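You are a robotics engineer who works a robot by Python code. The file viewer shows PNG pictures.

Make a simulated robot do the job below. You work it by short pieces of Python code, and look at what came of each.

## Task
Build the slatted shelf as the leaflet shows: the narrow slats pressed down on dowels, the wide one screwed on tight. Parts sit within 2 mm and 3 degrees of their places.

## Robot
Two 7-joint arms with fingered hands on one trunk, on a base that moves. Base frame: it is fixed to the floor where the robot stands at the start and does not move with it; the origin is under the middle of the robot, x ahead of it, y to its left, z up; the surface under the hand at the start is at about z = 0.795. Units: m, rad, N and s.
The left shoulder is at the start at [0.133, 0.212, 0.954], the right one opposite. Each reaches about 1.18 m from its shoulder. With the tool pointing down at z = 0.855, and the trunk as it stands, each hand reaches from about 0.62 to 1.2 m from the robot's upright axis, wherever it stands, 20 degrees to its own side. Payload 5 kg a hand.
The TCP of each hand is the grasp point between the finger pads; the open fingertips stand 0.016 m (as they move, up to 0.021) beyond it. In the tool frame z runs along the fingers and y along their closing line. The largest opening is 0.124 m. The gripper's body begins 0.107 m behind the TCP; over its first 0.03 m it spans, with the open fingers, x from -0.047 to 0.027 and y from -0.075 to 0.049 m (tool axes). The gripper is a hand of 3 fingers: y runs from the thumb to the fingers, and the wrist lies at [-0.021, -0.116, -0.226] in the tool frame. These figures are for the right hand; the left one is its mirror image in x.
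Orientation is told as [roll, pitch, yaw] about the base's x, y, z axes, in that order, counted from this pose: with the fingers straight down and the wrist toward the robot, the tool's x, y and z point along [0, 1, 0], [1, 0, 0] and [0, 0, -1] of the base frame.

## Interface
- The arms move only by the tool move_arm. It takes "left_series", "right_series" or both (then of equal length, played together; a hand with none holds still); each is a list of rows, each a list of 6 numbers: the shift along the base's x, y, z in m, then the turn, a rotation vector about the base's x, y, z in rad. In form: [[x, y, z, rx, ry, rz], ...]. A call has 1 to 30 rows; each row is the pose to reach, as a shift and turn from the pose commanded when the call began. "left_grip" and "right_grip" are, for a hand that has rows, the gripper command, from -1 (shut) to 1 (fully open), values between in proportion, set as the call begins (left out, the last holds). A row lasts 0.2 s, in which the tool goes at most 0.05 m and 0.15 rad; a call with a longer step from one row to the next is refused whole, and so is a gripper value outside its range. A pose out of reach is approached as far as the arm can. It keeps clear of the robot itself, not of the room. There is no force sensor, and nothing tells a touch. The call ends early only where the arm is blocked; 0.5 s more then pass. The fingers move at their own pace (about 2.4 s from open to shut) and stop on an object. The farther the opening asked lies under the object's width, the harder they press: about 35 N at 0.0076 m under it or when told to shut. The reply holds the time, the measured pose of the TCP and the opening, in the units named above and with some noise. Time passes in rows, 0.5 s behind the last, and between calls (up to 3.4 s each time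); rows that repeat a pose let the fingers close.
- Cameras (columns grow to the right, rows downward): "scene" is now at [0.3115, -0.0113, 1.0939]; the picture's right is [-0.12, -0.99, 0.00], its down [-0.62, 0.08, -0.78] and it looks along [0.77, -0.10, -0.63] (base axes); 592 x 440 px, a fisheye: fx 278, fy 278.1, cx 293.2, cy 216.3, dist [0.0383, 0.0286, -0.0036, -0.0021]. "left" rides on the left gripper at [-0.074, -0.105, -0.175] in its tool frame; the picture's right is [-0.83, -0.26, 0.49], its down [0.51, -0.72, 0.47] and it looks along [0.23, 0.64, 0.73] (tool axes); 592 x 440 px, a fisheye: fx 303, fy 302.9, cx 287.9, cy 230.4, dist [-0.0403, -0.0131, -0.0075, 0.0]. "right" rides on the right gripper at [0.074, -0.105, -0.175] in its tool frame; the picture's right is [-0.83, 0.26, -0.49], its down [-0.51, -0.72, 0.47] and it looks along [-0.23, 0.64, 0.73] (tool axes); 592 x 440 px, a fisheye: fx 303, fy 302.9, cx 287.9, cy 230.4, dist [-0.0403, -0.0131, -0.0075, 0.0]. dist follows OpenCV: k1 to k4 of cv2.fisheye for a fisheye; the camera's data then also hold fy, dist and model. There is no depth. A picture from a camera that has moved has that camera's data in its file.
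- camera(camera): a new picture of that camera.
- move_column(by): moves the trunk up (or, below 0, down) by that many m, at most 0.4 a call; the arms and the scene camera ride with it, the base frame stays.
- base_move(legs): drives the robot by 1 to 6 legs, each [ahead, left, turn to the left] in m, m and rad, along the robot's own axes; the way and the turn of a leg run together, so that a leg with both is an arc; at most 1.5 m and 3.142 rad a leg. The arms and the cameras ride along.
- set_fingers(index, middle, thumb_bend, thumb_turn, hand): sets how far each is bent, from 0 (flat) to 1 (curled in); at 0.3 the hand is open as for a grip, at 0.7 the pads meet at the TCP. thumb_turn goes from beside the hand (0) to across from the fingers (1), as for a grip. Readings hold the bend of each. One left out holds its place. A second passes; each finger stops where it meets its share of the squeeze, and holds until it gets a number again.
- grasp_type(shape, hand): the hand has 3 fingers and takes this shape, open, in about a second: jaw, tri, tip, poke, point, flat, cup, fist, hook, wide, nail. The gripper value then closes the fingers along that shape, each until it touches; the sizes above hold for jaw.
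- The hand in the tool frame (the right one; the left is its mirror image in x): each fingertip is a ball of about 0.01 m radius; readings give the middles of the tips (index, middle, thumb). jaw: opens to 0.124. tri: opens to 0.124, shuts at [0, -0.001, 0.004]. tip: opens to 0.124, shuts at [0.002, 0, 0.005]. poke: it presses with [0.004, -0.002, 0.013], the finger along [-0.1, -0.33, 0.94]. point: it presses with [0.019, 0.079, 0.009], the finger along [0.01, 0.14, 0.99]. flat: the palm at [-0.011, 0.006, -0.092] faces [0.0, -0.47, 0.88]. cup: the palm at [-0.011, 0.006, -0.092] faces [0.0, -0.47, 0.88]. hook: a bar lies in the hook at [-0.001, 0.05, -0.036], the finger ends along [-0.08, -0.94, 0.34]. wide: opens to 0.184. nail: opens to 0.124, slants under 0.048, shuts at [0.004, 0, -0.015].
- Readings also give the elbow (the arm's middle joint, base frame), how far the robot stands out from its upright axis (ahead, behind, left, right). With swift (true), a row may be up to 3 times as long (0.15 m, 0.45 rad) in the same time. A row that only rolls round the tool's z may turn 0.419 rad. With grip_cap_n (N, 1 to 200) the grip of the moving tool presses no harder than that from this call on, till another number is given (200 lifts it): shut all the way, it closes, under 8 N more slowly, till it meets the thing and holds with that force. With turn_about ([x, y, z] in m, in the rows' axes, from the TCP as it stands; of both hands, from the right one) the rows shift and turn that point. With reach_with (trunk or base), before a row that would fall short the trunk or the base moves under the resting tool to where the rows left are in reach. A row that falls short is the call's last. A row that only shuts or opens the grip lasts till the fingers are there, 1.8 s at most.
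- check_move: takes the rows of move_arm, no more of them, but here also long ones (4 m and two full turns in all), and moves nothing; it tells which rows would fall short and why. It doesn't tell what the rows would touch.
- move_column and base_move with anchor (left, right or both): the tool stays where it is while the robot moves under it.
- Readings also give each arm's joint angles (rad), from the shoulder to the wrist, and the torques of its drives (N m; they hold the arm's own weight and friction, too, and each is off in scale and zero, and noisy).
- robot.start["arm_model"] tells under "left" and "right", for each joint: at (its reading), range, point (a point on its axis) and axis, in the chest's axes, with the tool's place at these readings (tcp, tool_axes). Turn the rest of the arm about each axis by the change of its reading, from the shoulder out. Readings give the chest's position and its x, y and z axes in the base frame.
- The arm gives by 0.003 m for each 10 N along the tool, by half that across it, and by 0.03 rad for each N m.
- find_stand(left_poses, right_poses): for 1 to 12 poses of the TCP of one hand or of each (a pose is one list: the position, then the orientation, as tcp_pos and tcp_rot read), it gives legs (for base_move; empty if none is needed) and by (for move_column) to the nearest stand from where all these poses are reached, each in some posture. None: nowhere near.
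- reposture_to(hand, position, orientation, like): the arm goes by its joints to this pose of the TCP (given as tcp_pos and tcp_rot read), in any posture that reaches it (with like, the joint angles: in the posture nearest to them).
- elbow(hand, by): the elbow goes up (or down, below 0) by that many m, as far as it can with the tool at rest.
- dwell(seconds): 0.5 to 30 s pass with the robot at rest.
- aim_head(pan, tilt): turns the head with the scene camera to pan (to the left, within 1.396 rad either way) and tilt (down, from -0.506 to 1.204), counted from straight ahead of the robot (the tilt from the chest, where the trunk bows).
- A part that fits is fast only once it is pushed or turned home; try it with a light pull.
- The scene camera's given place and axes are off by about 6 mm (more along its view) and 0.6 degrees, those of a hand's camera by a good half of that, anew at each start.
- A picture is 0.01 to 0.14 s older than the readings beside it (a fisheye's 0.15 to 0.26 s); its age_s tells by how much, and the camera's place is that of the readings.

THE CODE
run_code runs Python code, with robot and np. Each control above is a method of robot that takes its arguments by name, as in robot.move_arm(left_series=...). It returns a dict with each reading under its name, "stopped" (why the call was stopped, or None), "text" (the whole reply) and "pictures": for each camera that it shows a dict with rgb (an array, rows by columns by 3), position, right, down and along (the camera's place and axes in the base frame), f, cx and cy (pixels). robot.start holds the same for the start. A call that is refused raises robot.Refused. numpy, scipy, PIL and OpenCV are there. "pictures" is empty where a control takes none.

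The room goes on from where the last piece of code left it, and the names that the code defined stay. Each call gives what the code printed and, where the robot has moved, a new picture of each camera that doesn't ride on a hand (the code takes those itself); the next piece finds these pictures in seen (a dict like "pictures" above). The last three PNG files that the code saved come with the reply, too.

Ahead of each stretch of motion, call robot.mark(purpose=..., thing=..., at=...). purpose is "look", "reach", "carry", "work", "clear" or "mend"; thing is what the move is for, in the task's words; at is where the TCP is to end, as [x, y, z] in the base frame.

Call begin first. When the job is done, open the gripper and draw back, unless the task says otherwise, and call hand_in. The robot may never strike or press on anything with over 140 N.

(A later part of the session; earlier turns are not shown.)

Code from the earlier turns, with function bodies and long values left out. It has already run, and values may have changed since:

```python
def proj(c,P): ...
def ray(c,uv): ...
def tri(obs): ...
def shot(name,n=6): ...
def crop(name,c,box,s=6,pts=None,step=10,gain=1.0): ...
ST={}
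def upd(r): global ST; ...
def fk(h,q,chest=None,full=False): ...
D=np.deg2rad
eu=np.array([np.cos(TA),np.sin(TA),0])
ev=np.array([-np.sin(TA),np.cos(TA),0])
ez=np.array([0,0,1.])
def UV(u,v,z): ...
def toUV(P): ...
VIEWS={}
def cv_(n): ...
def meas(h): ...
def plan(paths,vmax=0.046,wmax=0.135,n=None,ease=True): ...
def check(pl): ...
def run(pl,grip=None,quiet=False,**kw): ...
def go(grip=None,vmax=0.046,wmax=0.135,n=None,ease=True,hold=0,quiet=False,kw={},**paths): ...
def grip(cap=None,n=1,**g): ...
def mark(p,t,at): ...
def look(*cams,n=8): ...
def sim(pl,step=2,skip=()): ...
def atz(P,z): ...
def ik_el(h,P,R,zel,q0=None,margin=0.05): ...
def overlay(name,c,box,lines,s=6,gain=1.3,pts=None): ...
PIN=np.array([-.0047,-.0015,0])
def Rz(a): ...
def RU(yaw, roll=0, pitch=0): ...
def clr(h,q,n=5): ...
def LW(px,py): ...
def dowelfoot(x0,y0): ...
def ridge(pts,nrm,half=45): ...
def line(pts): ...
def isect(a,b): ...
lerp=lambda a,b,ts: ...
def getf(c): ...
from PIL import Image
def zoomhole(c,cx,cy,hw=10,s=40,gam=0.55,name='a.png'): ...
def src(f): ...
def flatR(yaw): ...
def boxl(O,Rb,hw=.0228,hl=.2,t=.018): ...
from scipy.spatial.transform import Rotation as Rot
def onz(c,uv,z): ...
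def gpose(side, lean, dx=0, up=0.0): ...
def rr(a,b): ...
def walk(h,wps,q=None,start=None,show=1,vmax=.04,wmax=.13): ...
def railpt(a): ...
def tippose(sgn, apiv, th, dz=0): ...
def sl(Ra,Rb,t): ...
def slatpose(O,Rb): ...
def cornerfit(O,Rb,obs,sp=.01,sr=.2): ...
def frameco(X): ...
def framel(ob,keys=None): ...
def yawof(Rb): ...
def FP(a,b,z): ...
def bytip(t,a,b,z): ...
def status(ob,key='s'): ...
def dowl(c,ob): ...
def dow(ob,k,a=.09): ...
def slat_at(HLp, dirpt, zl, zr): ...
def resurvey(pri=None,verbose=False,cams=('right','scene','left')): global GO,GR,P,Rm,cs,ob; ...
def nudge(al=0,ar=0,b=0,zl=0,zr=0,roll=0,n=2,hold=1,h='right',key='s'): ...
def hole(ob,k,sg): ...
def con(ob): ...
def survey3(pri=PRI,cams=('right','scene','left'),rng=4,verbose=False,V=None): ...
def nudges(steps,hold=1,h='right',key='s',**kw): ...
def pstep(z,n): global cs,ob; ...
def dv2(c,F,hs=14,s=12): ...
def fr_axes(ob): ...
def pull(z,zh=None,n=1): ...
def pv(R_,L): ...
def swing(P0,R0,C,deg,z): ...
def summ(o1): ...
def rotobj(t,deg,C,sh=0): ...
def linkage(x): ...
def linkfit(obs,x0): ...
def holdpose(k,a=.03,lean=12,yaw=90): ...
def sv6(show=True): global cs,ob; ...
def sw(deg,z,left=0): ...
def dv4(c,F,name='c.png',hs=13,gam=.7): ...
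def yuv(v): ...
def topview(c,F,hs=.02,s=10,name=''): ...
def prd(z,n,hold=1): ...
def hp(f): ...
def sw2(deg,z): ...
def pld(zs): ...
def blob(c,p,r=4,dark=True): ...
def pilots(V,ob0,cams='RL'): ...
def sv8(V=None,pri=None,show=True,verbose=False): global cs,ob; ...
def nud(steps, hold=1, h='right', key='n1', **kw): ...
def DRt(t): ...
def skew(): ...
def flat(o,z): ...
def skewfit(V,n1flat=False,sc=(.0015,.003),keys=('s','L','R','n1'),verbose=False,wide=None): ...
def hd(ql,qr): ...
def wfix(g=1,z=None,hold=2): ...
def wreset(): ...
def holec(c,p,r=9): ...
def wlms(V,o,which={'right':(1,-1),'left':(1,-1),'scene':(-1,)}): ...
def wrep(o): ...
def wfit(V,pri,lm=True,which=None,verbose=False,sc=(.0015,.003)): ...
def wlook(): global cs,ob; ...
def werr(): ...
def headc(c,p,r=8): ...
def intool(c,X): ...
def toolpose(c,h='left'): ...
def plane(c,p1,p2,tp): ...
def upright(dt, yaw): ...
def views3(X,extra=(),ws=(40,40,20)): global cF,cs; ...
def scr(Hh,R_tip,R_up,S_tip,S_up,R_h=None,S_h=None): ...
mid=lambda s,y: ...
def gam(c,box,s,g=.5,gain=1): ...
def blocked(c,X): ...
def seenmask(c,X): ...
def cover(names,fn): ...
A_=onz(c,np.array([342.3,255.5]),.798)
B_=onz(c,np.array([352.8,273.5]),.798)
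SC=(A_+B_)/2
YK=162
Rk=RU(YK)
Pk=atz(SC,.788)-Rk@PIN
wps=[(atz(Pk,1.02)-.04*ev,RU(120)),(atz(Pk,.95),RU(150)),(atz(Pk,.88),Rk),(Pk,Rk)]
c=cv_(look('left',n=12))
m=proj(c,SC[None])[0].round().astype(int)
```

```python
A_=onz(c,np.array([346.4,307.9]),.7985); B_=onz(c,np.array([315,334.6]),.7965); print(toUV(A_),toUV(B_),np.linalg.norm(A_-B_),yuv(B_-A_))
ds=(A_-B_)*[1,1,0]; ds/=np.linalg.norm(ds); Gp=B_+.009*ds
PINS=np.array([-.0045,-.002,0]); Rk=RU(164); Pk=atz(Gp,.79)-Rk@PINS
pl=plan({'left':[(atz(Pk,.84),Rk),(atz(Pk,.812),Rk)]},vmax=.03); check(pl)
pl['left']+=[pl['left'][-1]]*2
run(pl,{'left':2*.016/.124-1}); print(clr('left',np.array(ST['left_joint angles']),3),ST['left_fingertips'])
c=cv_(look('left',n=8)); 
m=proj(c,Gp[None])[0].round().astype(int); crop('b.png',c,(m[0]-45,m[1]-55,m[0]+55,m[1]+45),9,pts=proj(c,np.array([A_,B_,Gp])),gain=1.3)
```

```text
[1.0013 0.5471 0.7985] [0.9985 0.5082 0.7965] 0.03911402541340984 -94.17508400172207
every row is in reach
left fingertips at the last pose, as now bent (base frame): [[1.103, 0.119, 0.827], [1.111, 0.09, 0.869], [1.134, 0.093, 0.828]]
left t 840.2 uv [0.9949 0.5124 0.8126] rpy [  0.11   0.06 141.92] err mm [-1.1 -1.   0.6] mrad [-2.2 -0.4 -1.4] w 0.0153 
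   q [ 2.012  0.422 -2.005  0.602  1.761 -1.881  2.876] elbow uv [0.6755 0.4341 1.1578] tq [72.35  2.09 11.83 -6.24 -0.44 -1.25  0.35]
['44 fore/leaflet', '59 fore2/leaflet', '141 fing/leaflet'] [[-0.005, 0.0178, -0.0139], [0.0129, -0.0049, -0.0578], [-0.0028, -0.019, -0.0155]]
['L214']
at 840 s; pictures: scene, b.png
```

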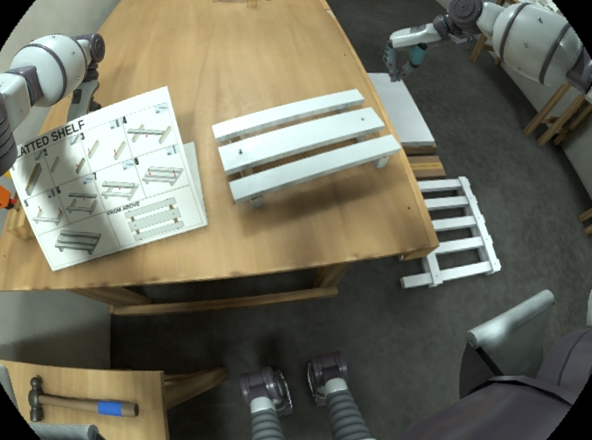

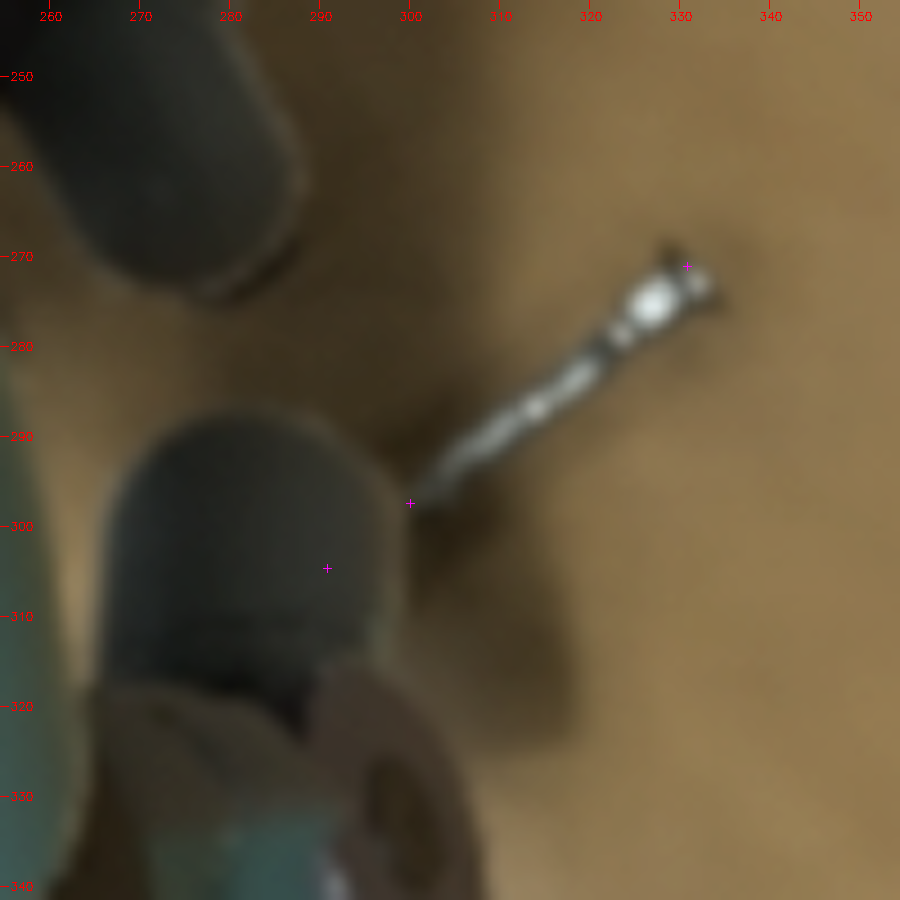

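```python
A2=onz(c,np.array([331.8,272.0]),.7985); Gp=A2-.030*ds; print(toUV(A2-A_)*1e3, intool(c,Gp)*1e3)
P,Rm=meas('left'); Pk=atz(Gp,.79)-Rk@PINS
run({'left':[(atz(Pk,z),Rk) for z in (.803,.795,.790,.7875,.7875,.7875)]}); print(clr('left',np.array(ST['left_joint angles']),3),ST['left_fingertips'])
c=cv_(look('left',n=8)); 
m=proj(c,Gp[None])[0].round().astype(int); crop('b.png',c,(m[0]-45,m[1]-55,m[0]+55,m[1]+45),9,pts=proj(c,np.array([A2,A2-.039*ds,Gp])),gain=1.6)
```

```text
[1.0817 0.0674 0.    ] [-6.1778 -3.7571 14.0914]
left t 841.5 uv [0.9966 0.5129 0.7893] rpy [  0.     0.06 141.92] err mm [-0.4 -0.6  1.8] mrad [-0.3 -1.  -1.4] w 0.0164 
   q [ 1.97   0.393 -1.997  0.534  1.745 -1.866  2.847] elbow uv [0.679  0.4218 1.1432] tq [67.1   1.71 10.   -5.28 -0.08 -0.27  0.22]
['30 fore/leaflet', '40 fore2/leaflet', '131 elb/leaflet'] [[-0.0041, 0.0181, -0.0141], [0.0129, -0.0052, -0.0569], [-0.0028, -0.019, -0.0155]]
['L215']
at 842 s; pictures: scene, b.png
```

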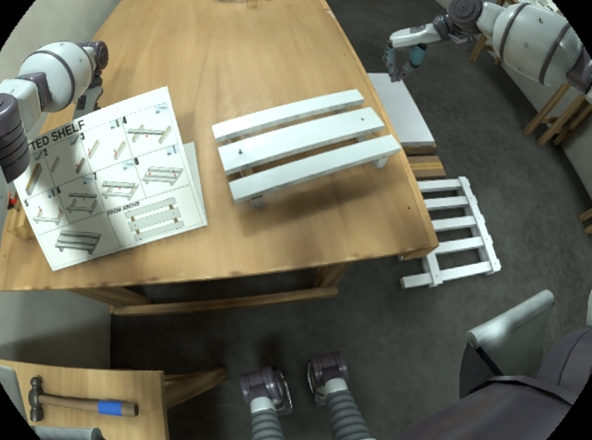

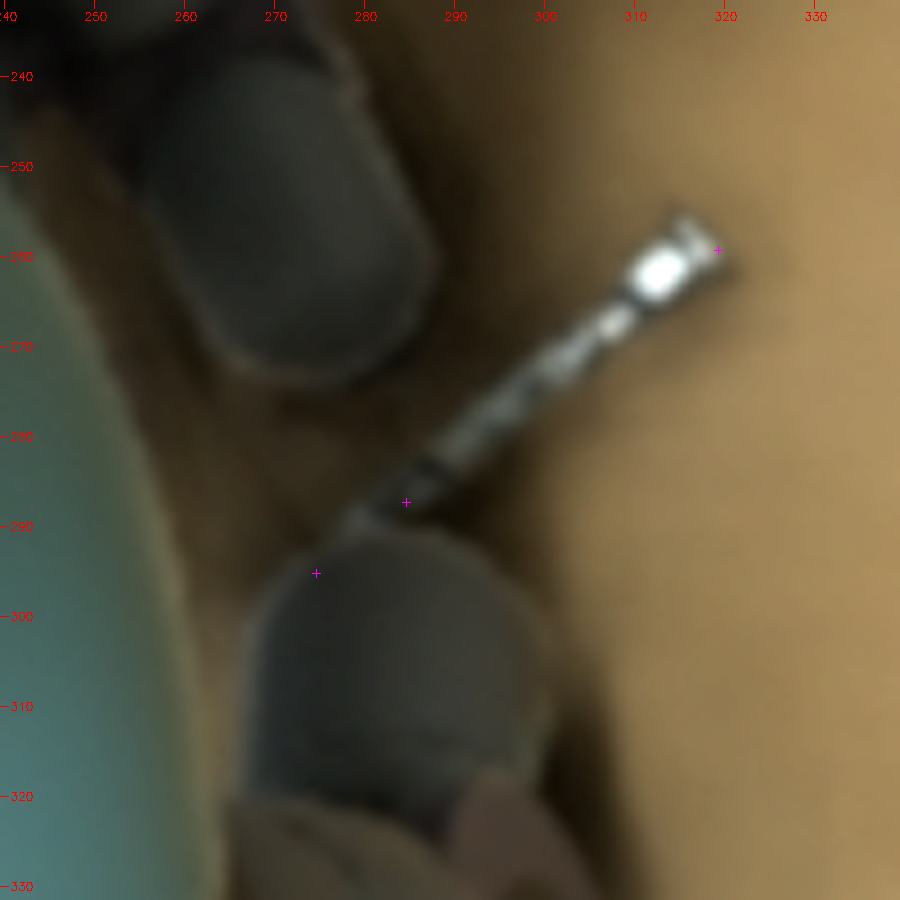

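```python
print(intool(c,onz(c,np.array([317.6,258]),.7985))*1e3,intool(c,onz(c,np.array([284,286]),.7968))*1e3)
grip(cap=5,left=-1); print(ST['left_fingertips'])
c=cv_(look('left',n=6)); a=crop(None,c,(245,235,335,325),8,gain=1.6)
mark('mend','screw',atz(Pk,.82))
run({'left':[(atz(Pk,z),Rk) for z in (.792,.798,.806,.814,.814)]}); print(ST['left_fingertips'])
c=cv_(look('left',n=6)); b=crop(None,c,(245,235,335,325),8,gain=1.6); Image.fromarray(np.hstack([a,b])).save('a.png')
```

```text
[-33.8393   5.548   -9.2056] [-4.3017 -0.0188 -7.5   ]
left t 842.2 uv [0.9964 0.513  0.7893] rpy [  0.     0.06 141.92] err mm [-0.7 -0.5  1.8] mrad [-0.3 -1.  -1.4] w 0.0069 
   q [ 1.97   0.393 -1.997  0.536  1.745 -1.864  2.848] elbow uv [0.679  0.4218 1.1432] tq [67.69  1.09 10.69 -5.03 -0.02 -0.07  0.17]
[[-0.0056, 0.0119, -0.0143], [0.0129, -0.0052, -0.0569], [-0.0034, -0.0124, -0.0159]]
['L216']
left t 843.7 uv [0.9976 0.5127 0.8146] rpy [  0.11   0.06 141.81] err mm [ 0.5 -0.8  0.6] mrad [-2.2 -0.4 -3.4] w 0.0 
   q [ 2.004  0.419 -1.981  0.588  1.738 -1.89   2.869] elbow uv [0.6768 0.434  1.1576] tq [71.51  0.46 11.67 -6.41 -0.36 -1.37  0.32]
[[-0.0073, 0.0079, -0.015], [0.0133, -0.0051, -0.0678], [-0.0035, -0.0099, -0.0169]]
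['L217']
at 844 s; pictures: scene, a.png
```

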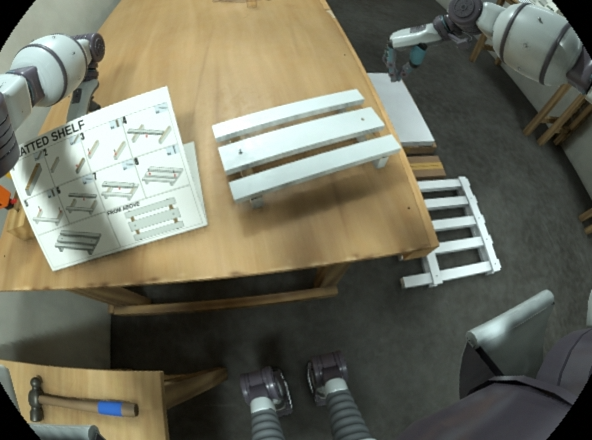

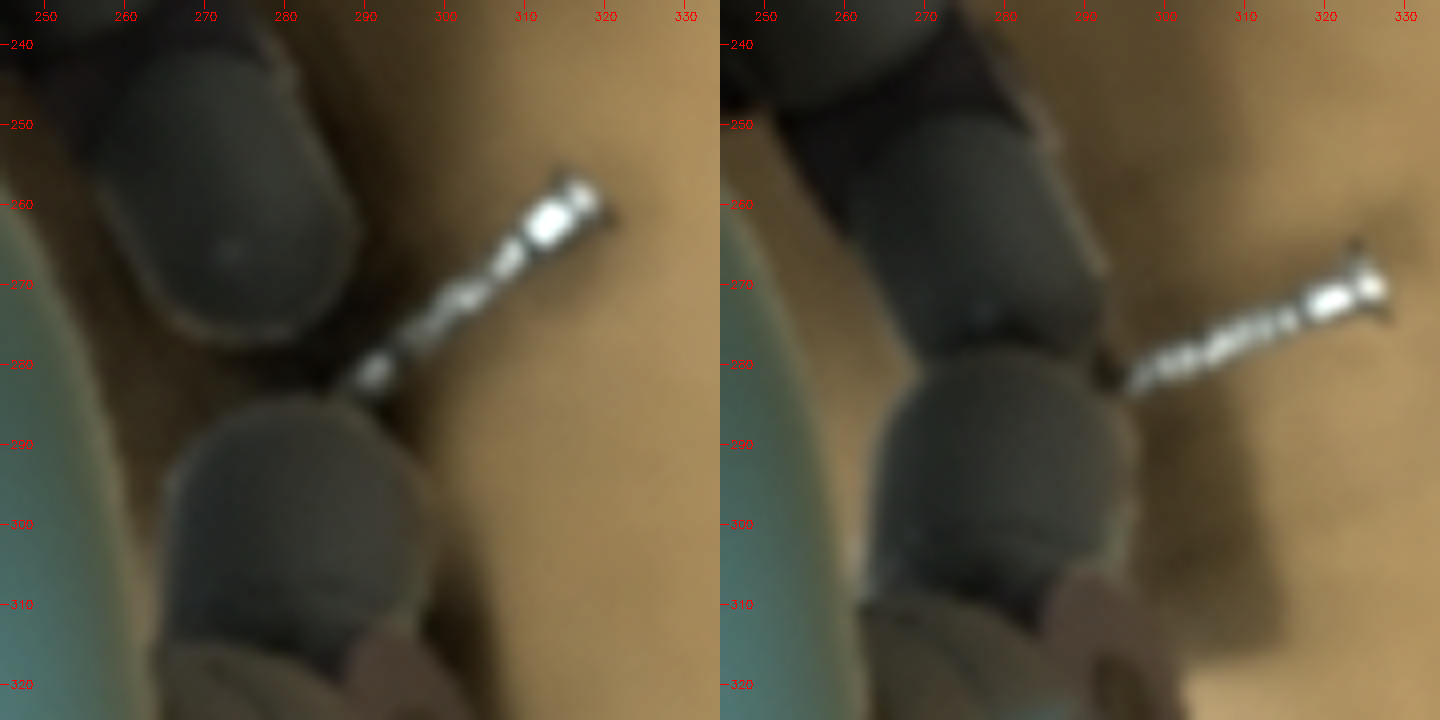

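```python
P,Rm=meas('left'); o=(np.array(c['position'])-P)@Rm
for px in ((326.6,269.6),(296,282)):
    r_=ray(c,np.array(px,float))@Rm
    print(px,[np.round((o+r_*(z-o[2])/r_[2])*1e3,1).tolist() for z in (-.008,-.005,-.002,.002,.016)])
print(ST['right_shape'],ST['right_fingertips'])
Ru_=lambda a: Rot.from_rotvec(eu*D(a)).as_matrix()
for Hc in ((1.05,-.10,.90),(1.03,-.12,.93),(1.05,-.05,.93)):
  for al,yl,yr in ((-45,0,0),(-50,0,0),(-40,0,0)):
    RL=Ru_(al)@RU(yl); s=-RL[:,0]; RR=Ru_(al+90)@RU(yr)
    PL=UV(*Hc); PR=PL+RL@np.array([-.027,-.001,-.006])-RR@np.array([.005,-.002,-.015])
    ql,e1=ik_el('left',PL,RL,1.2,np.array([2.0,.3,-1.7,1.6,.5,-.8,1.5])); qr,e2=ik_el('right',PR,RR,1.15,np.array([2.0,.9,-1.7,1.6,.5,-.8,1.3]))
    print(Hc,al,np.round(toUV(RL[:,2]),2),np.round(toUV(s),2),np.round(toUV(RR[:,2]),2),'\n  L',np.round(ql,2),round(e1*1e3,1),clr('left',ql,2),'\n  R',np.round(qr,2),round(e2*1e3,1),hd(ql,qr))
```

```text
(326.6, 269.6) [[-37.6, -5.2, -8.0], [-36.9, -3.5, -5.0], [-36.3, -1.7, -2.0], [-35.4, 0.7, 2.0], [-32.4, 8.9, 16.0]]
(296, 282) [[-15.3, -2.4, -8.0], [-14.3, -0.6, -5.0], [-13.2, 1.2, -2.0], [-11.8, 3.7, 2.0], [-6.9, 12.2, 16.0]]
jaw [[0.0105, 0.0049, 0.0056], [-0.0147, 0.0006, 0.0019], [-0.0016, -0.0042, 0.0016]]
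(1.05, -0.1, 0.9) -45 [-0.   -0.71 -0.71] [-0.   -0.71  0.71] [ 0.    0.71 -0.71] 
  L [ 2.09  0.37 -1.94  1.52  0.86 -0.34  1.9 ] 0.0 ['18 fore/leaflet', '38 fore2/leaflet'] 
  R [ 1.87  1.05 -1.61  1.72  1.32 -0.39  1.16] 0.0 -48 fing/fing
(1.05, -0.1, 0.9) -50 [ 0.   -0.77 -0.64] [-0.   -0.64  0.77] [ 0.    0.64 -0.77] 
  L [ 2.1   0.37 -1.98  1.52  0.69 -0.24  2.12] 0.0 ['8 fore/leaflet', '23 fore2/leaflet'] 
  R [ 1.87  1.04 -1.58  1.74  1.22 -0.5   1.21] 0.0 -48 fing/fing
(1.05, -0.1, 0.9) -40 [-0.   -0.64 -0.77] [ 0.   -0.77  0.64] [-0.    0.77 -0.64] 
  L [ 2.09  0.36 -1.9   1.53  0.94 -0.44  1.77] 0.0 ['29 fore/leaflet', '52 fore2/leaflet'] 
  R [ 1.87  1.06 -1.65  1.7   1.46 -0.29  1.07] 0.0 -48 fing/fing
(1.03, -0.12, 0.93) -45 [-0.   -0.71 -0.71] [-0.   -0.71  0.71] [ 0.    0.71 -0.71] 
  L [ 2.09  0.38 -1.86  1.6   0.85 -0.44  1.89] 0.0 ['43 fore/leaflet', '65 fore2/leaflet'] 
  R [ 1.83  1.12 -1.51  1.79  1.34 -0.46  1.12] 0.0 -48 fing/fing
(1.03, -0.12, 0.93) -50 [ 0.   -0.77 -0.64] [-0.   -0.64  0.77] [ 0.    0.64 -0.77] 
  L [ 2.09  0.39 -1.9   1.59  0.74 -0.34  2.06] 0.0 ['32 fore/leaflet', '51 fore2/leaflet'] 
  R [ 1.83  1.11 -1.48  1.81  1.26 -0.56  1.16] 0.0 -48 fing/fing
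(1.03, -0.12, 0.93) -40 [-0.   -0.64 -0.77] [ 0.   -0.77  0.64] [-0.    0.77 -0.64] 
  L [ 2.08  0.36 -1.82  1.59  0.92 -0.54  1.78] 0.0 ['53 fore/leaflet', '79 fore2/leaflet'] 
  R [ 1.83  1.13 -1.54  1.77  1.47 -0.36  1.05] 0.0 -48 fing/fing
(1.05, -0.05, 0.93) -45 [-0.   -0.71 -0.71] [-0.   -0.71  0.71] [ 0.    0.71 -0.71] 
  L [ 2.09  0.47 -1.86  1.57  1.04 -0.37  1.65] 0.0 ['37 fore/leaflet', '44 fore2/leaflet'] 
  R [ 1.88  0.99 -1.56  1.75  1.18 -0.48  1.33] 0.0 -48 fing/fing
(1.05, -0.05, 0.93) -50 [ 0.   -0.77 -0.64] [-0.   -0.64  0.77] [ 0.    0.64 -0.77] 
  L [ 2.09  0.48 -1.9   1.57  0.99 -0.26  1.76] 0.0 ['27 fore/leaflet', '29 fore2/leaflet'] 
  R [ 1.88  0.98 -1.53  1.76  1.14 -0.58  1.33] 0.0 -48 fing/fing
(1.05, -0.05, 0.93) -40 [-0.   -0.64 -0.77] [ 0.   -0.77  0.64] [-0.    0.77 -0.64] 
  L [ 2.08  0.46 -1.82  1.58  1.06 -0.48  1.59] 0.0 ['47 fore/leaflet', '58 fore2/leaflet'] 
  R [ 1.88  1.01 -1.6   1.74  1.25 -0.37  1.31] 0.0 -48 fing/fing
at 844 s; pictures: none, as the robot has not moved
```

```python
RLh=Ru_(-42)@RU(0); RRh=Ru_(48)@RU(0); PLh=UV(1.035,-.125,.93)
GL=np.array([-.028,-.002,-.004])   # grip point for the right hand, in the left tool frame
PINR3=np.array([.005,-.002,-.0155])
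PRh=PLh+RLh@GL-RRh@PINR3; PRpre=PRh-.035*RRh[:,2]
wl=[(atz(Pk,.87),RU(160)),(UV(1.02,.45,.94),RU(115)),(UV(1.055,.27,.96),RU(62)),(UV(1.055,.05,.96),Ru_(-15)@RU(20)),(PLh,RLh)]
pl=plan({'left':wl},vmax=.032,wmax=.11); print(len(pl['left'])); sim(pl,step=3); check(pl)
pr=plan({'right':[(UV(1.03,-.30,.94),Ru_(22)@RU(28)),(PRpre,RRh)]}); print(len(pr['right'])); sim(pr); check(pr)
q,p=walk('right',[(UV(1.03,-.30,.94),Ru_(22)@RU(28)),(PRpre,RRh)],show=1)
```

```text
32
left ['87 fore/le', '115 fore/le', '131 fore/le', '138 fore/le', '143 hand/le', '134 hand/le', '124 hand/le', '136 hand/le', '119 fore/le', '64 fore/le', '42 fore/le'] 
  q [ 2.0304  0.3686 -1.7624  1.575   0.9174 -0.5393  1.7391] elbow [0.6898 0.4088 1.1775]
every row is in reach
left fingertips at the last pose, as now bent (base frame): [[0.938, -0.476, 0.953], [0.942, -0.426, 0.984], [0.923, -0.465, 0.953]]
12
right ['515 fing/le', '505 fing/le', '485 fing/le', '453 fing/le', '397 thumb/le', '362 thumb/le', '362 thumb/le'] 
  q [ 2.2452  1.141  -2.0197  1.764   1.747  -0.2585  0.8855] elbow [ 0.5812 -0.5961  1.2303]
every row is in reach
right fingertips at the last pose, as now bent (base frame): [[0.908, -0.529, 0.965], [0.897, -0.545, 0.949], [0.896, -0.535, 0.959]]
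0 [ 1.011 -0.354  0.905] [ 2.07  1.23 -1.74  1.53  2.05 -0.84 -0.7 ] dq 0.08 e 0.0 516 fing/le el [ 0.55 -0.62  1.2 ]
1 [ 1.016 -0.345  0.915] [ 2.08  1.24 -1.74  1.53  2.07 -0.8  -0.61] dq 0.10 e 0.0 514 fing/le el [ 0.55 -0.62  1.2 ]
2 [ 1.02  -0.334  0.924] [ 2.08  1.24 -1.74  1.55  2.08 -0.74 -0.5 ] dq 0.11 e 0.0 510 fing/le el [ 0.54 -0.62  1.2 ]
3 [ 1.024 -0.321  0.931] [ 2.09  1.25 -1.75  1.58  2.07 -0.68 -0.37] dq 0.12 e 0.0 501 fing/le el [ 0.54 -0.62  1.2 ]
4 [ 1.028 -0.306  0.938] [ 2.09  1.25 -1.76  1.61  2.05 -0.61 -0.24] dq 0.14 e 0.0 492 fing/le el [ 0.54 -0.62  1.2 ]
5 [ 1.032 -0.291  0.943] [ 2.1   1.25 -1.78  1.63  2.04 -0.56 -0.1 ] dq 0.13 e 0.0 482 fing/le el [ 0.54 -0.62  1.2 ]
6 [ 1.034 -0.271  0.948] [ 2.11  1.24 -1.8   1.64  2.04 -0.52  0.03] dq 0.13 e 0.0 467 fing/le el [ 0.55 -0.62  1.21]
7 [ 1.036 -0.248  0.952] [ 2.13  1.22 -1.82  1.66  2.02 -0.47  0.18] dq 0.15 e 0.0 449 fing/le el [ 0.55 -0.62  1.21]
8 [ 1.036 -0.221  0.956] [ 2.15  1.2  -1.87  1.69  1.98 -0.41  0.36] dq 0.18 e 0.0 424 thumb/le el [ 0.56 -0.61  1.21]
9 [ 1.036 -0.192  0.959] [ 2.19  1.18 -1.93  1.73  1.89 -0.34  0.59] dq 0.22 e 0.0 394 thumb/le el [ 0.57 -0.61  1.22]
10 [ 1.035 -0.161  0.961] [ 2.24  1.14 -2.01  1.76  1.74 -0.26  0.89] dq 0.30 e 0.0 362 thumb/le el [ 0.58 -0.6   1.23]
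at 844 s; pictures: scene
```

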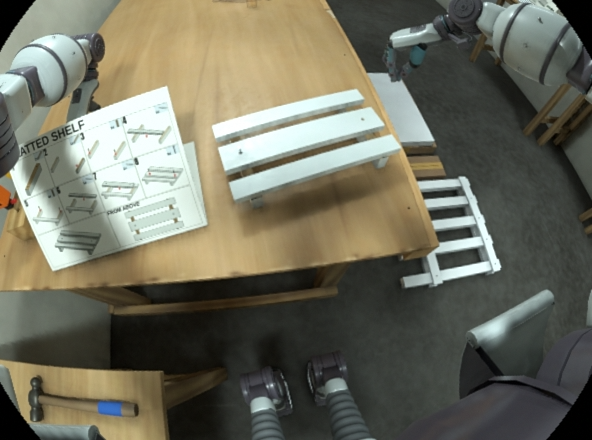

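```python
Rv_=lambda a: Rot.from_rotvec(ev*D(a)).as_matrix()
qL0=np.array([2.03,.37,-1.76,1.57,.92,-.54,1.74]); qR0=np.array([2.1,1.15,-1.8,1.75,1.75,-.4,.7])
for al in (-42,-48):
  for pit in (0,12,22):
    for yw in (0,15,-15):
      RL=Rz(D(yw))@Ru_(al)@Rv_(pit)@RU(0) if 0 else Rz(D(yw))@Rv_(pit)@Ru_(al)@RU(0); RR=Rz(D(yw))@Rv_(pit)@Ru_(al+90)@RU(0)
      PL=UV(1.025,-.14,.94); PR=PL+RL@GL-RR@PINR3
      ql,e1=ik_el('left',PL,RL,1.2,qL0); qr,e2=ik_el('right',PR,RR,1.21,qR0)
      print(al,pit,yw,'L',np.round(ql[3:],2),round(e1*1e3,1),clr('left',ql,1),'R',np.round(qr[3:],2),round(e2*1e3,1))
```

```text
-42 0 0 L [ 1.6   0.89 -0.53  1.83] 0.0 ['60 fore/leaflet'] R [ 1.79  1.58 -0.28  1.02] 0.0
-42 0 15 L [ 1.68  0.63 -0.8   2.25] 0.0 ['80 fore/leaflet'] R [ 1.62  2.43 -0.45  0.05] 0.0
-42 0 -15 L [ 1.47  1.56 -0.39  1.03] 0.0 ['51 fore/leaflet'] R [ 1.94  0.66 -0.44  2.05] 0.0
-42 12 0 L [ 1.5   1.33 -0.61  1.53] 0.0 ['69 fore/leaflet'] R [ 1.71  1.85 -0.49  0.9 ] 0.0
-42 12 15 L [ 1.6   0.97 -0.77  2.06] 0.0 ['81 fore/leaflet'] R [ 1.53  2.3  -0.66  0.31] 0.0
-42 12 -15 L [ 1.35  1.83 -0.6   0.87] 0.0 ['68 fore/leaflet'] R [ 1.86  1.19 -0.5   1.69] 0.0
-42 22 0 L [ 1.39  1.62 -0.72  1.35] 0.0 ['76 fore/leaflet'] R [ 1.62  1.98 -0.66  0.88] 0.0
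-42 22 15 L [ 1.52  1.26 -0.77  1.89] 0.0 ['81 fore/leaflet'] R [ 1.45  2.27 -0.84  0.43] 0.0
-42 22 -15 L [ 1.23  1.98 -0.78  0.82] 0.0 ['78 fore/leaflet'] R [ 1.78  1.53 -0.59  1.49] 0.0
-48 0 0 L [ 1.6   0.79 -0.41  1.99] 0.0 ['46 fore/leaflet'] R [ 1.81  1.39 -0.4   1.15] 0.0
-48 0 15 L [ 1.7   0.5  -0.71  2.42] 0.0 ['67 fore/leaflet'] R [ 1.65  2.14 -0.48  0.28] 0.0
-48 0 -15 L [ 1.45  1.79 -0.28  0.87] 0.0 ['37 fore/leaflet'] R [ 1.94  0.78 -0.57  1.9 ] 0.0
-48 12 0 L [ 1.52  1.32 -0.49  1.6 ] 0.0 ['55 fore/leaflet'] R [ 1.71  1.7  -0.59  0.98] 0.0
-48 12 15 L [ 1.63  0.87 -0.67  2.21] 0.0 ['68 fore/leaflet'] R [ 1.55  2.11 -0.71  0.42] 0.0
-48 12 -15 L [ 1.35  1.99 -0.51  0.79] 0.0 ['54 fore/leaflet'] R [ 1.85  1.22 -0.63  1.62] 0.0
-48 22 0 L [ 1.42  1.65 -0.6   1.4 ] 0.0 ['63 fore/leaflet'] R [ 1.62  1.87 -0.76  0.92] 0.0
-48 22 15 L [ 1.56  1.18 -0.66  2.02] 0.0 ['69 fore/leaflet'] R [ 1.46  2.13 -0.9   0.49] 0.0
-48 22 -15 L [ 1.25  2.1  -0.69  0.78] 0.0 ['66 fore/leaflet'] R [ 1.76  1.51 -0.72  1.45] 0.0
at 844 s; pictures: none, as the robot has not moved
```

```python
Q0=Rz(D(8))@Rv_(12); RLh=Q0@Ru_(-48)@RU(0); RRh=Q0@Ru_(42)@RU(0); PLh=UV(1.028,-.135,.935)
PRh=PLh+RLh@GL-RRh@PINR3; PRpre=PRh-.035*RRh[:,2]
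wl=[(atz(Pk,.87),RU(160)),(UV(1.02,.45,.94),RU(115)),(UV(1.055,.27,.96),RU(62)),(UV(1.055,.05,.965),Rv_(4)@Ru_(-16)@RU(24)),(PLh,RLh)]
lp=plan({'left':wl},vmax=.032,wmax=.11)['left']; rp=plan({'right':[(UV(1.025,-.30,.94),Rv_(6)@Ru_(20)@RU(32)),(PRpre,RRh)]},n=14)['right']
sim({'left':lp},step=3); n=len(lp)
mark('mend','screw',PLh)
run({'left':lp[:n-16]},quiet=True)
c=shot('left',2); a=crop(None,c,(245,235,345,325),7,gain=1.3); print(ST['left_fingertips'])
ft=np.array(ST['left_fingertips'])
if ft[0,1]-ft[2,1]>.0165:
    upd(robot.grasp_type(shape='nail',hand='right'))
    run({'left':lp[n-16:]+[lp[-1]],'right':rp+[rp[-1]]*3},{'right':2*.02/.124-1})
    print(ST['left_fingertips'],ST['right_fingertips'])
cs=look('right','left','scene')
b=crop(None,cs[1],(245,235,345,325),7,gain=1.3); Image.fromarray(np.hstack([a,b])).save('a.png')
crop('b.png',cs[0],(200,180,440,400),5,gain=1.4); crop('c.png',cs[1],(220,150,480,400),4,gain=1.4)
```

```text
left ['87 fore/le', '115 fore/le', '131 fore/le', '138 fore/le', '142 hand/le', '134 hand/le', '131 hand/le', '148 fore/le', '123 fore/le', '67 fore/le', '45 fore/le'] 
  q [ 2.0021  0.362  -1.7071  1.5751  1.0282 -0.623   1.885 ] elbow [0.6903 0.4055 1.1664]
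[[-0.0067, 0.0065, -0.0141], [0.0133, -0.0047, -0.0691], [-0.0035, -0.0099, -0.0169]]
['R218', 'L218', 'S218']
at 847 s; pictures: scene, a.png, b.png, c.png
```

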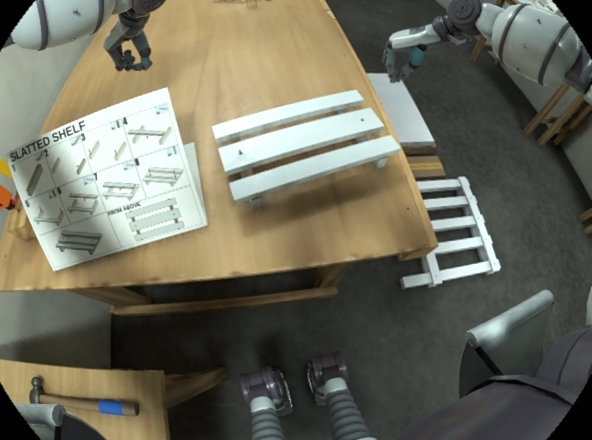

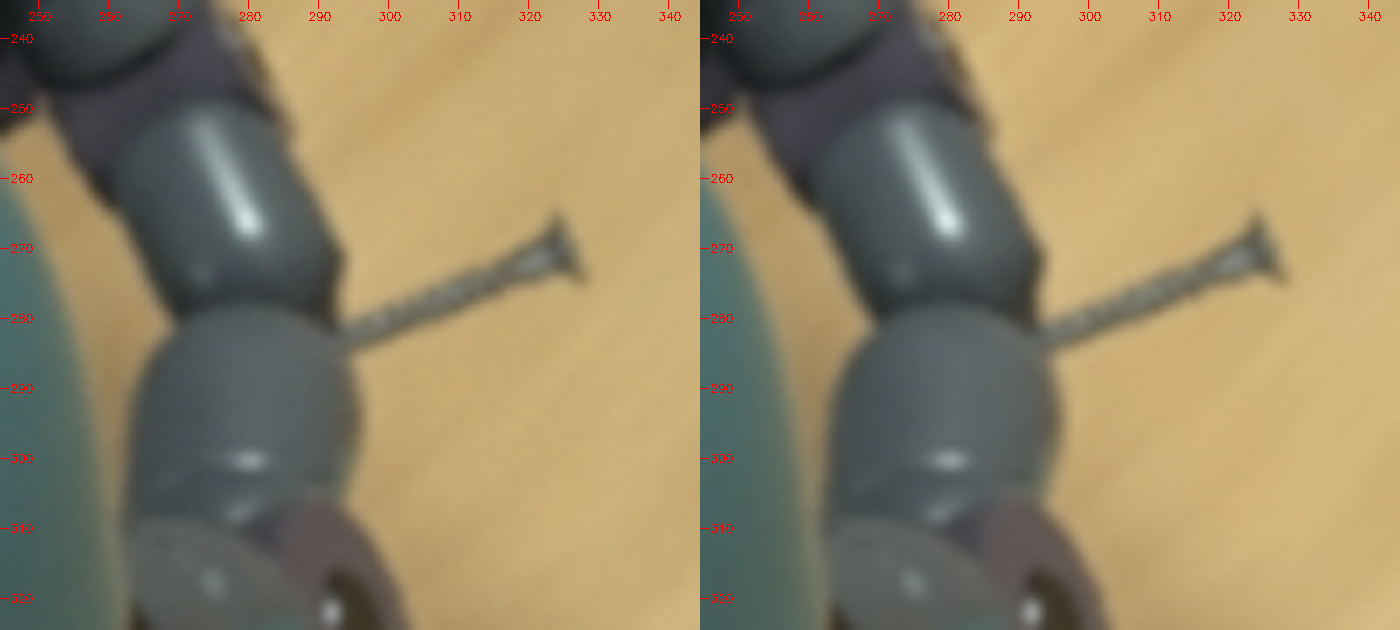

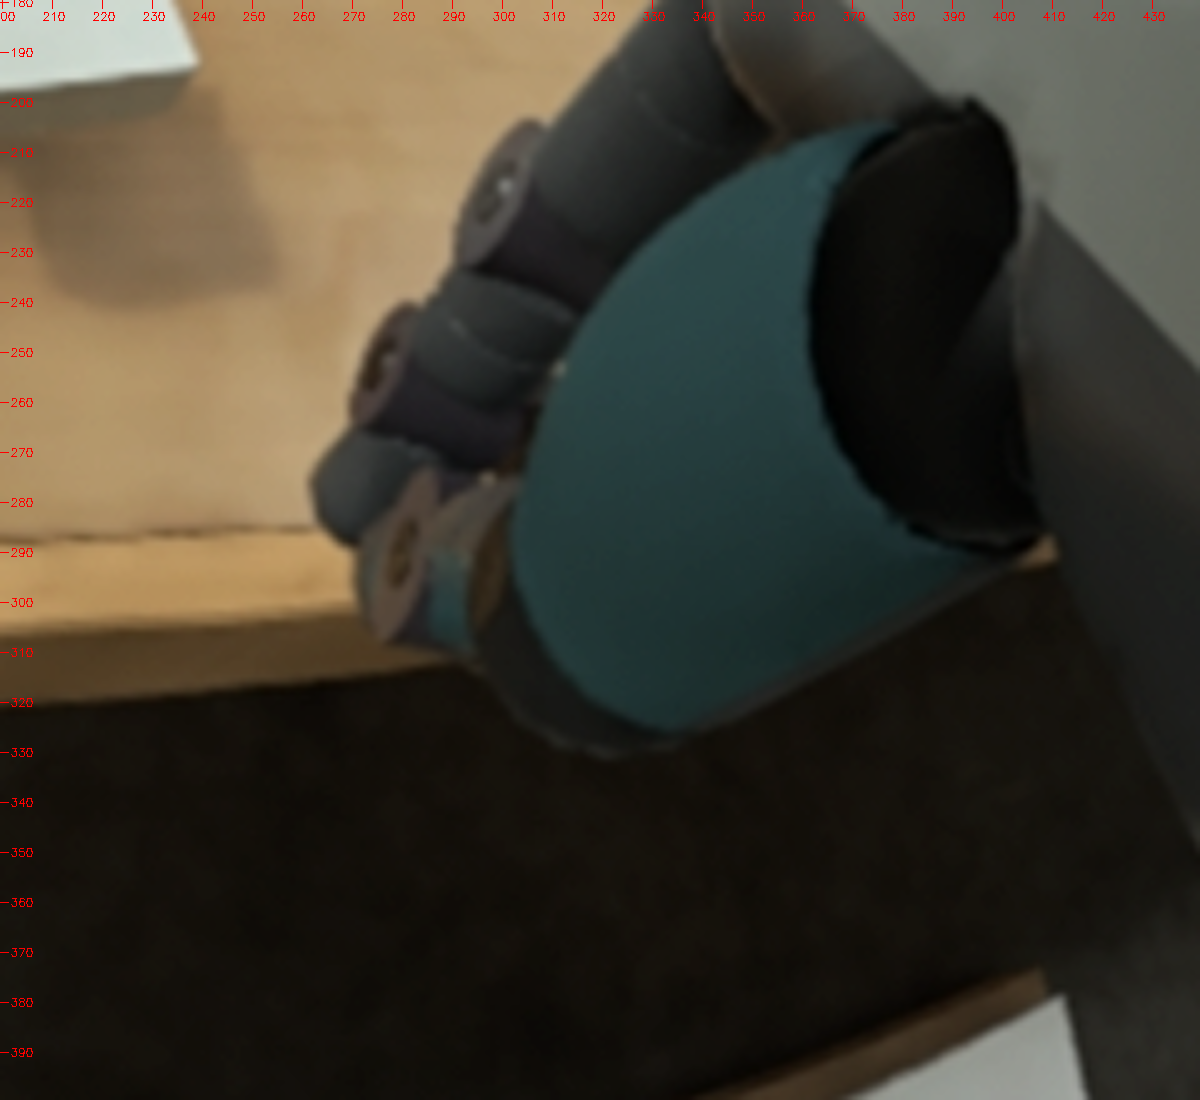

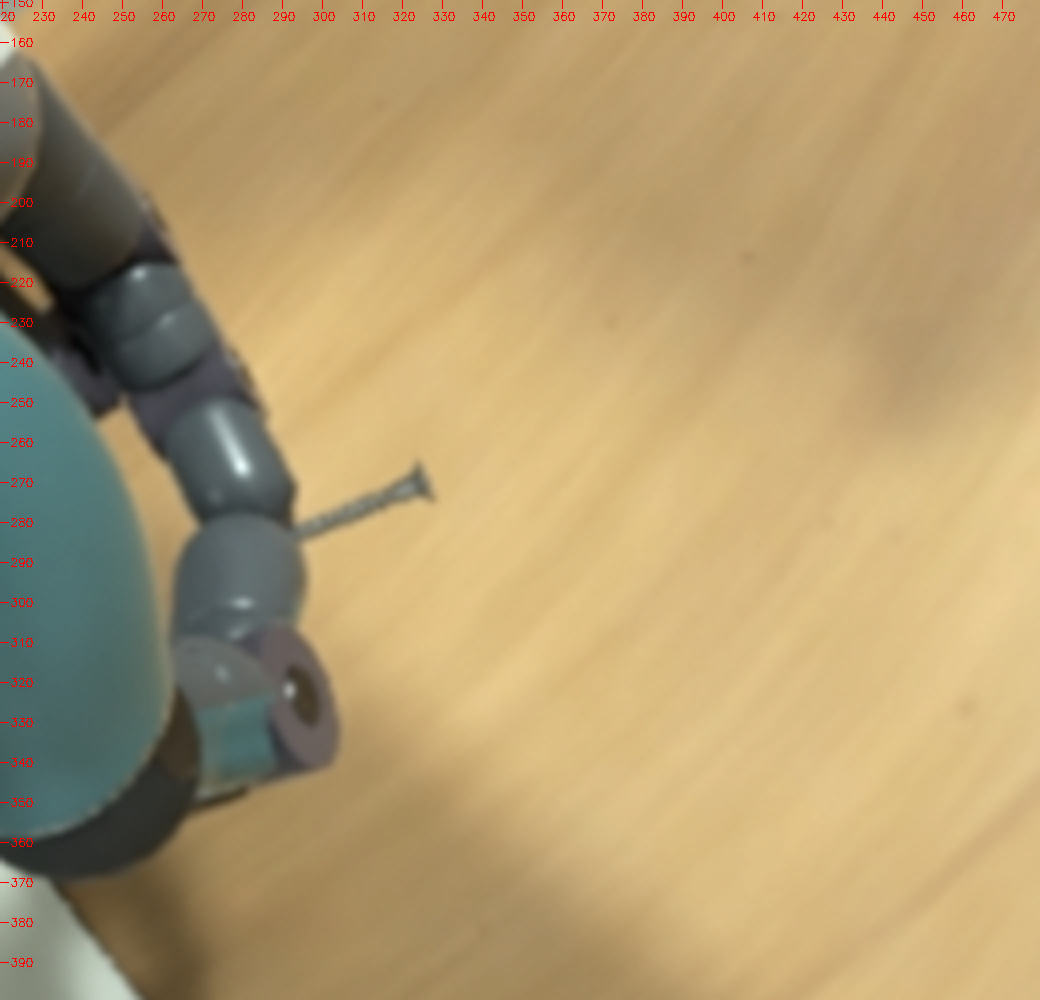

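```python
upd(robot.grasp_type(shape='nail',hand='right'))
run({'left':lp[n-16:]+[lp[-1]],'right':rp+[rp[-1]]*3},{'right':2*.02/.124-1})
print(ST['left_fingertips'],ST['right_fingertips'],clr('left',np.array(ST['left_joint angles']),2))
cs=look('right','left','scene')
crop('a.png',cs[0],(200,200,380,380),6,gain=1.4); crop('b.png',cs[1],(240,170,440,370),5,gain=1.4)
m=proj(cs[2],PLh[None])[0].round().astype(int); crop('c.png',cs[2],(m[0]-45,max(0,m[1]-40),m[0]+45,m[1]+30),10)
```

```text
left t 852.2 uv [ 1.0273 -0.1343  0.9356] rpy [-48.01  12.32 -14.21] err mm [-0.7  0.7  0.6] mrad [-1.   5.5 -3.6] w 0.0 
   q [ 2.026  0.36  -1.749  1.574  1.044 -0.593  1.902] elbow uv [0.6916 0.4049 1.1803] tq [63.63  0.11 29.02  0.81 -0.58  1.51  0.22]
right t 852.2 uv [ 1.041  -0.1637  0.9684] rpy [ 41.83  11.92 -13.98] err mm [ 1.4  2.5 -0.5] mrad [-2.7 -1.8  1. ] w 0.0211 
   q [ 2.187  1.056 -1.864  1.588  2.03  -0.654  0.588] elbow uv [ 0.6136 -0.5679  1.2306] tq [27.88 -4.16 15.76 -1.14  0.57  1.77  0.02]
[[-0.0067, 0.0065, -0.0141], [0.0133, -0.0047, -0.0691], [-0.0035, -0.0099, -0.0169]] [[0.005, 0.02, -0.0143], [-0.0138, -0.0038, -0.0565], [0.0033, -0.0205, -0.0171]] ['49 fore/leaflet', '76 fore2/leaflet']
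['R219', 'L219', 'S219']
at 852 s; pictures: scene, a.png, b.png, c.png
```

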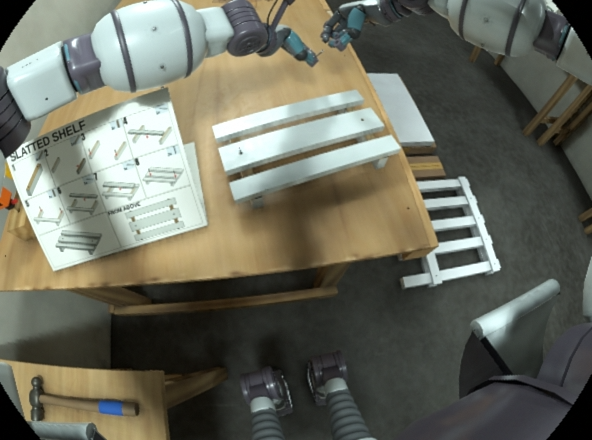

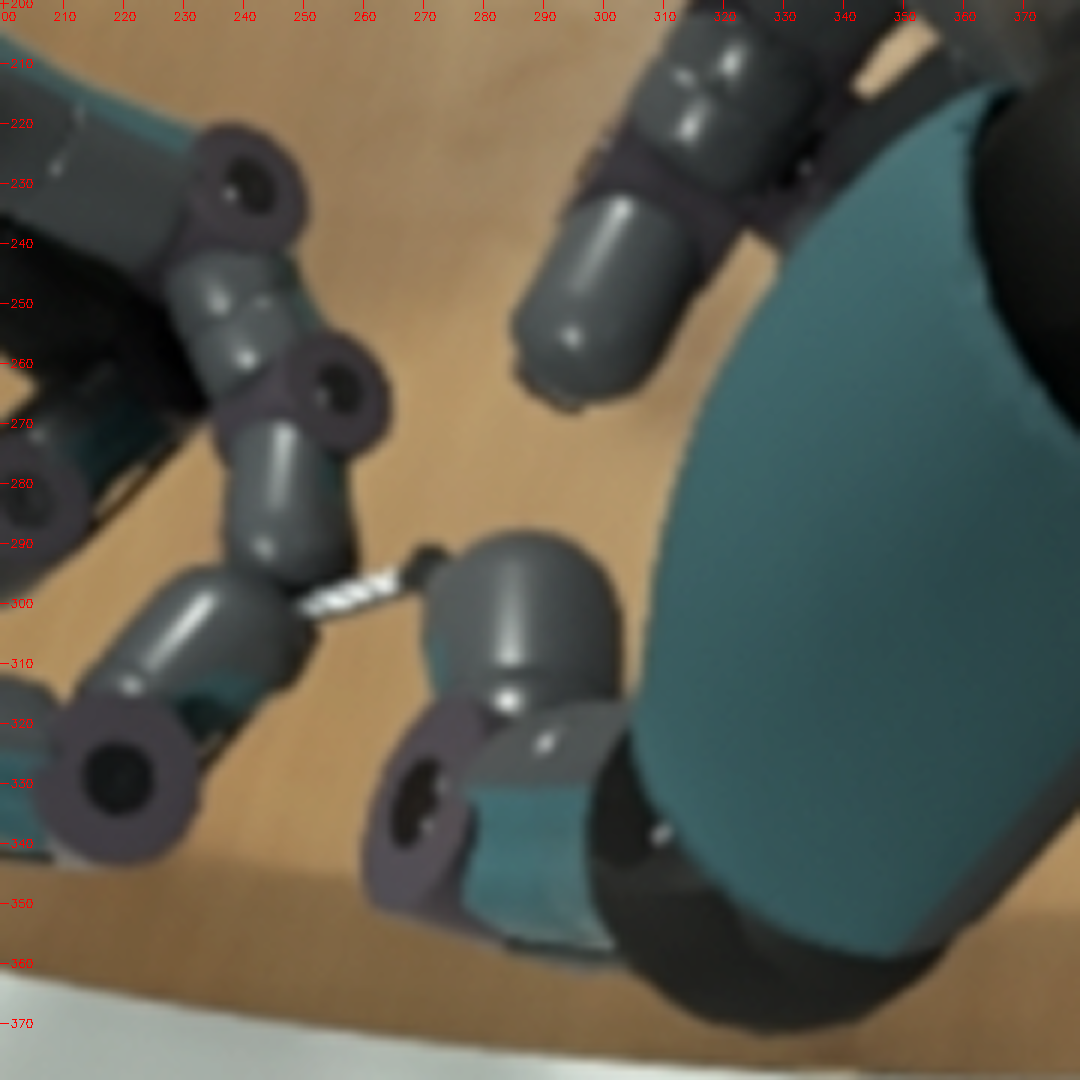

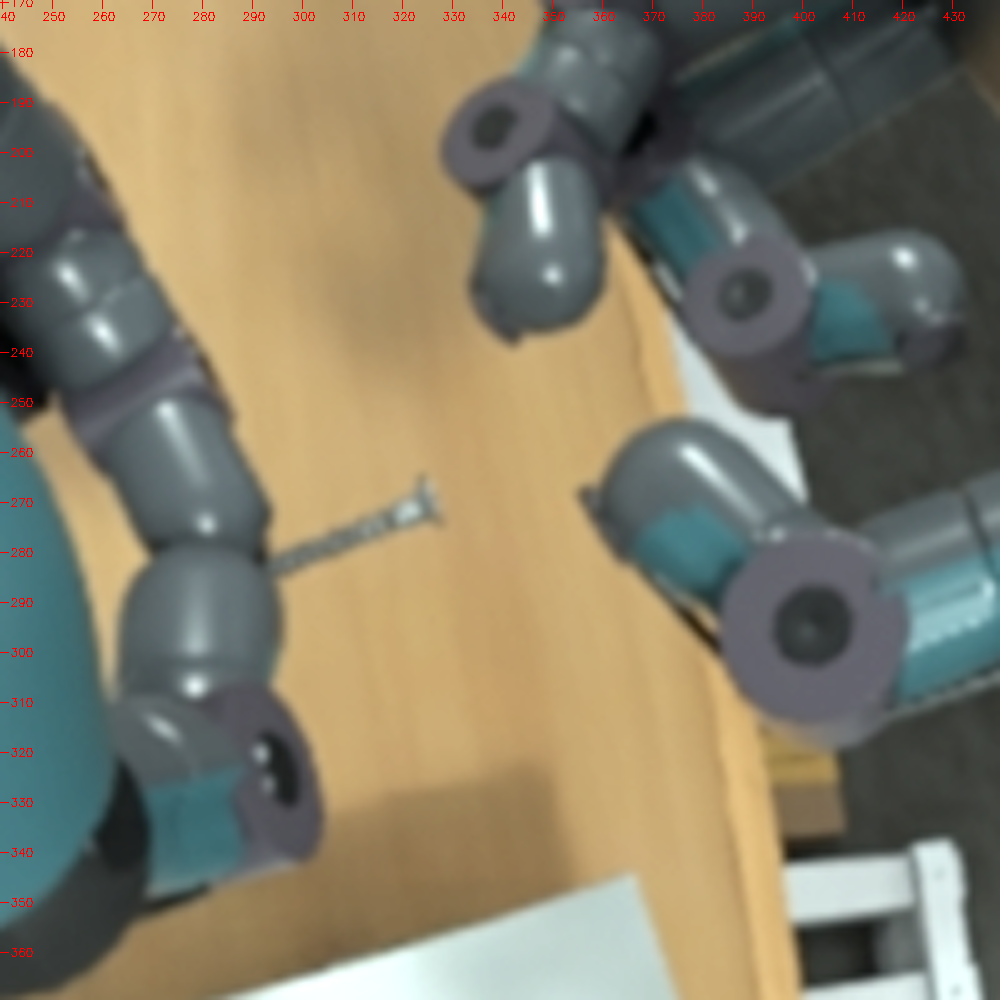

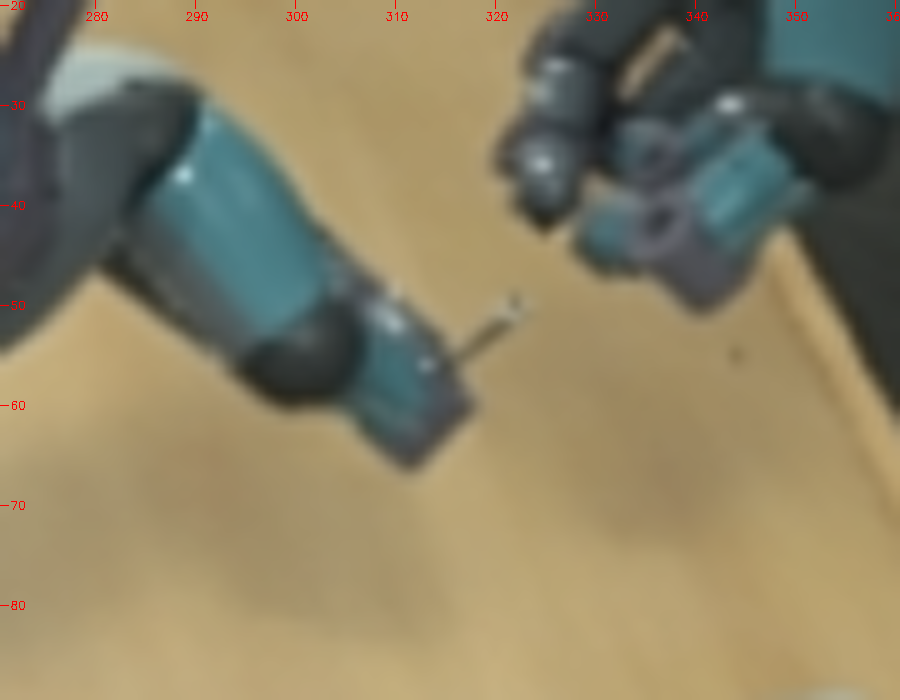

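```python
def tips(h):
    P,Rm=meas(h); return P+np.array(ST[h+'_fingertips'])@Rm.T
cR,cL=cv_(cs[0]),cv_(cs[1])
print('R tips in L',np.round(proj(cL,tips('right')),1).tolist(),'own',np.round(proj(cR,tips('right')),1).tolist())
print('L tips in R',np.round(proj(cR,tips('left')),1).tolist(),'own',np.round(proj(cL,tips('left')),1).tolist())
Hd,res=tri([(cR,np.array([270.9,294.6])),(cL,np.array([325.8,269.8]))]); print(res)
nR=np.cross(ray(cR,np.array([270.9,294.6])),ray(cR,np.array([251,300.8]))); nL=np.cross(ray(cL,np.array([325.8,269.8])),ray(cL,np.array([296,282.7]))); d=np.cross(nR,nL); d/=np.linalg.norm(d)
PL_,RL_=meas('left'); PR_,RR_=meas('right'); d*=np.sign(d@RR_[:,2])
print('head in L',(Hd-PL_)@RL_*1e3,'in R',(Hd-PR_)@RR_*1e3,'dir in R',d@RR_,'plane angle',np.degrees(np.arccos(abs(nR@nL)/np.linalg.norm(nR)/np.linalg.norm(nL))))
def circ(c,X,r): 
    v=X-np.array(c['position']); v/=np.linalg.norm(v); a=np.cross(v,ez); a/=np.linalg.norm(a); b=np.cross(v,a); t=np.linspace(0,2*np.pi,30)[:,None]; return X+r*(a*np.cos(t)+b*np.sin(t))
allt=np.vstack([tips('right'),tips('left')])
overlay('a.png',cR,(200,220,340,360),[circ(cR,X,.01) for X in allt],s=7,gain=1.5); overlay('b.png',cL,(250,190,440,330),[circ(cL,X,.01) for X in allt],s=7,gain=1.3)
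```

```text
R tips in L [[345.9, 223.5], [418.3, 230.6], [374.4, 269.1]] own [[298.7, 256.1], [352.2, 273.7], [287.6, 304.8]]
L tips in R [[250.3, 291.6], [180.6, 277.5], [239.0, 307.9]] own [[280.5, 273.8], [204.3, 269.5], [280.4, 295.1]]
[array([-0. ,  0.6]), array([-0.1, -0.6])]
head in L [-34.8633  -2.3967  -6.0056] in R [ 6.3119 -4.7604 11.1749] dir in R [ 0.2455 -0.0391  0.9686] plane angle 15.075103000894742
at 852 s; pictures: a.png, b.png
```

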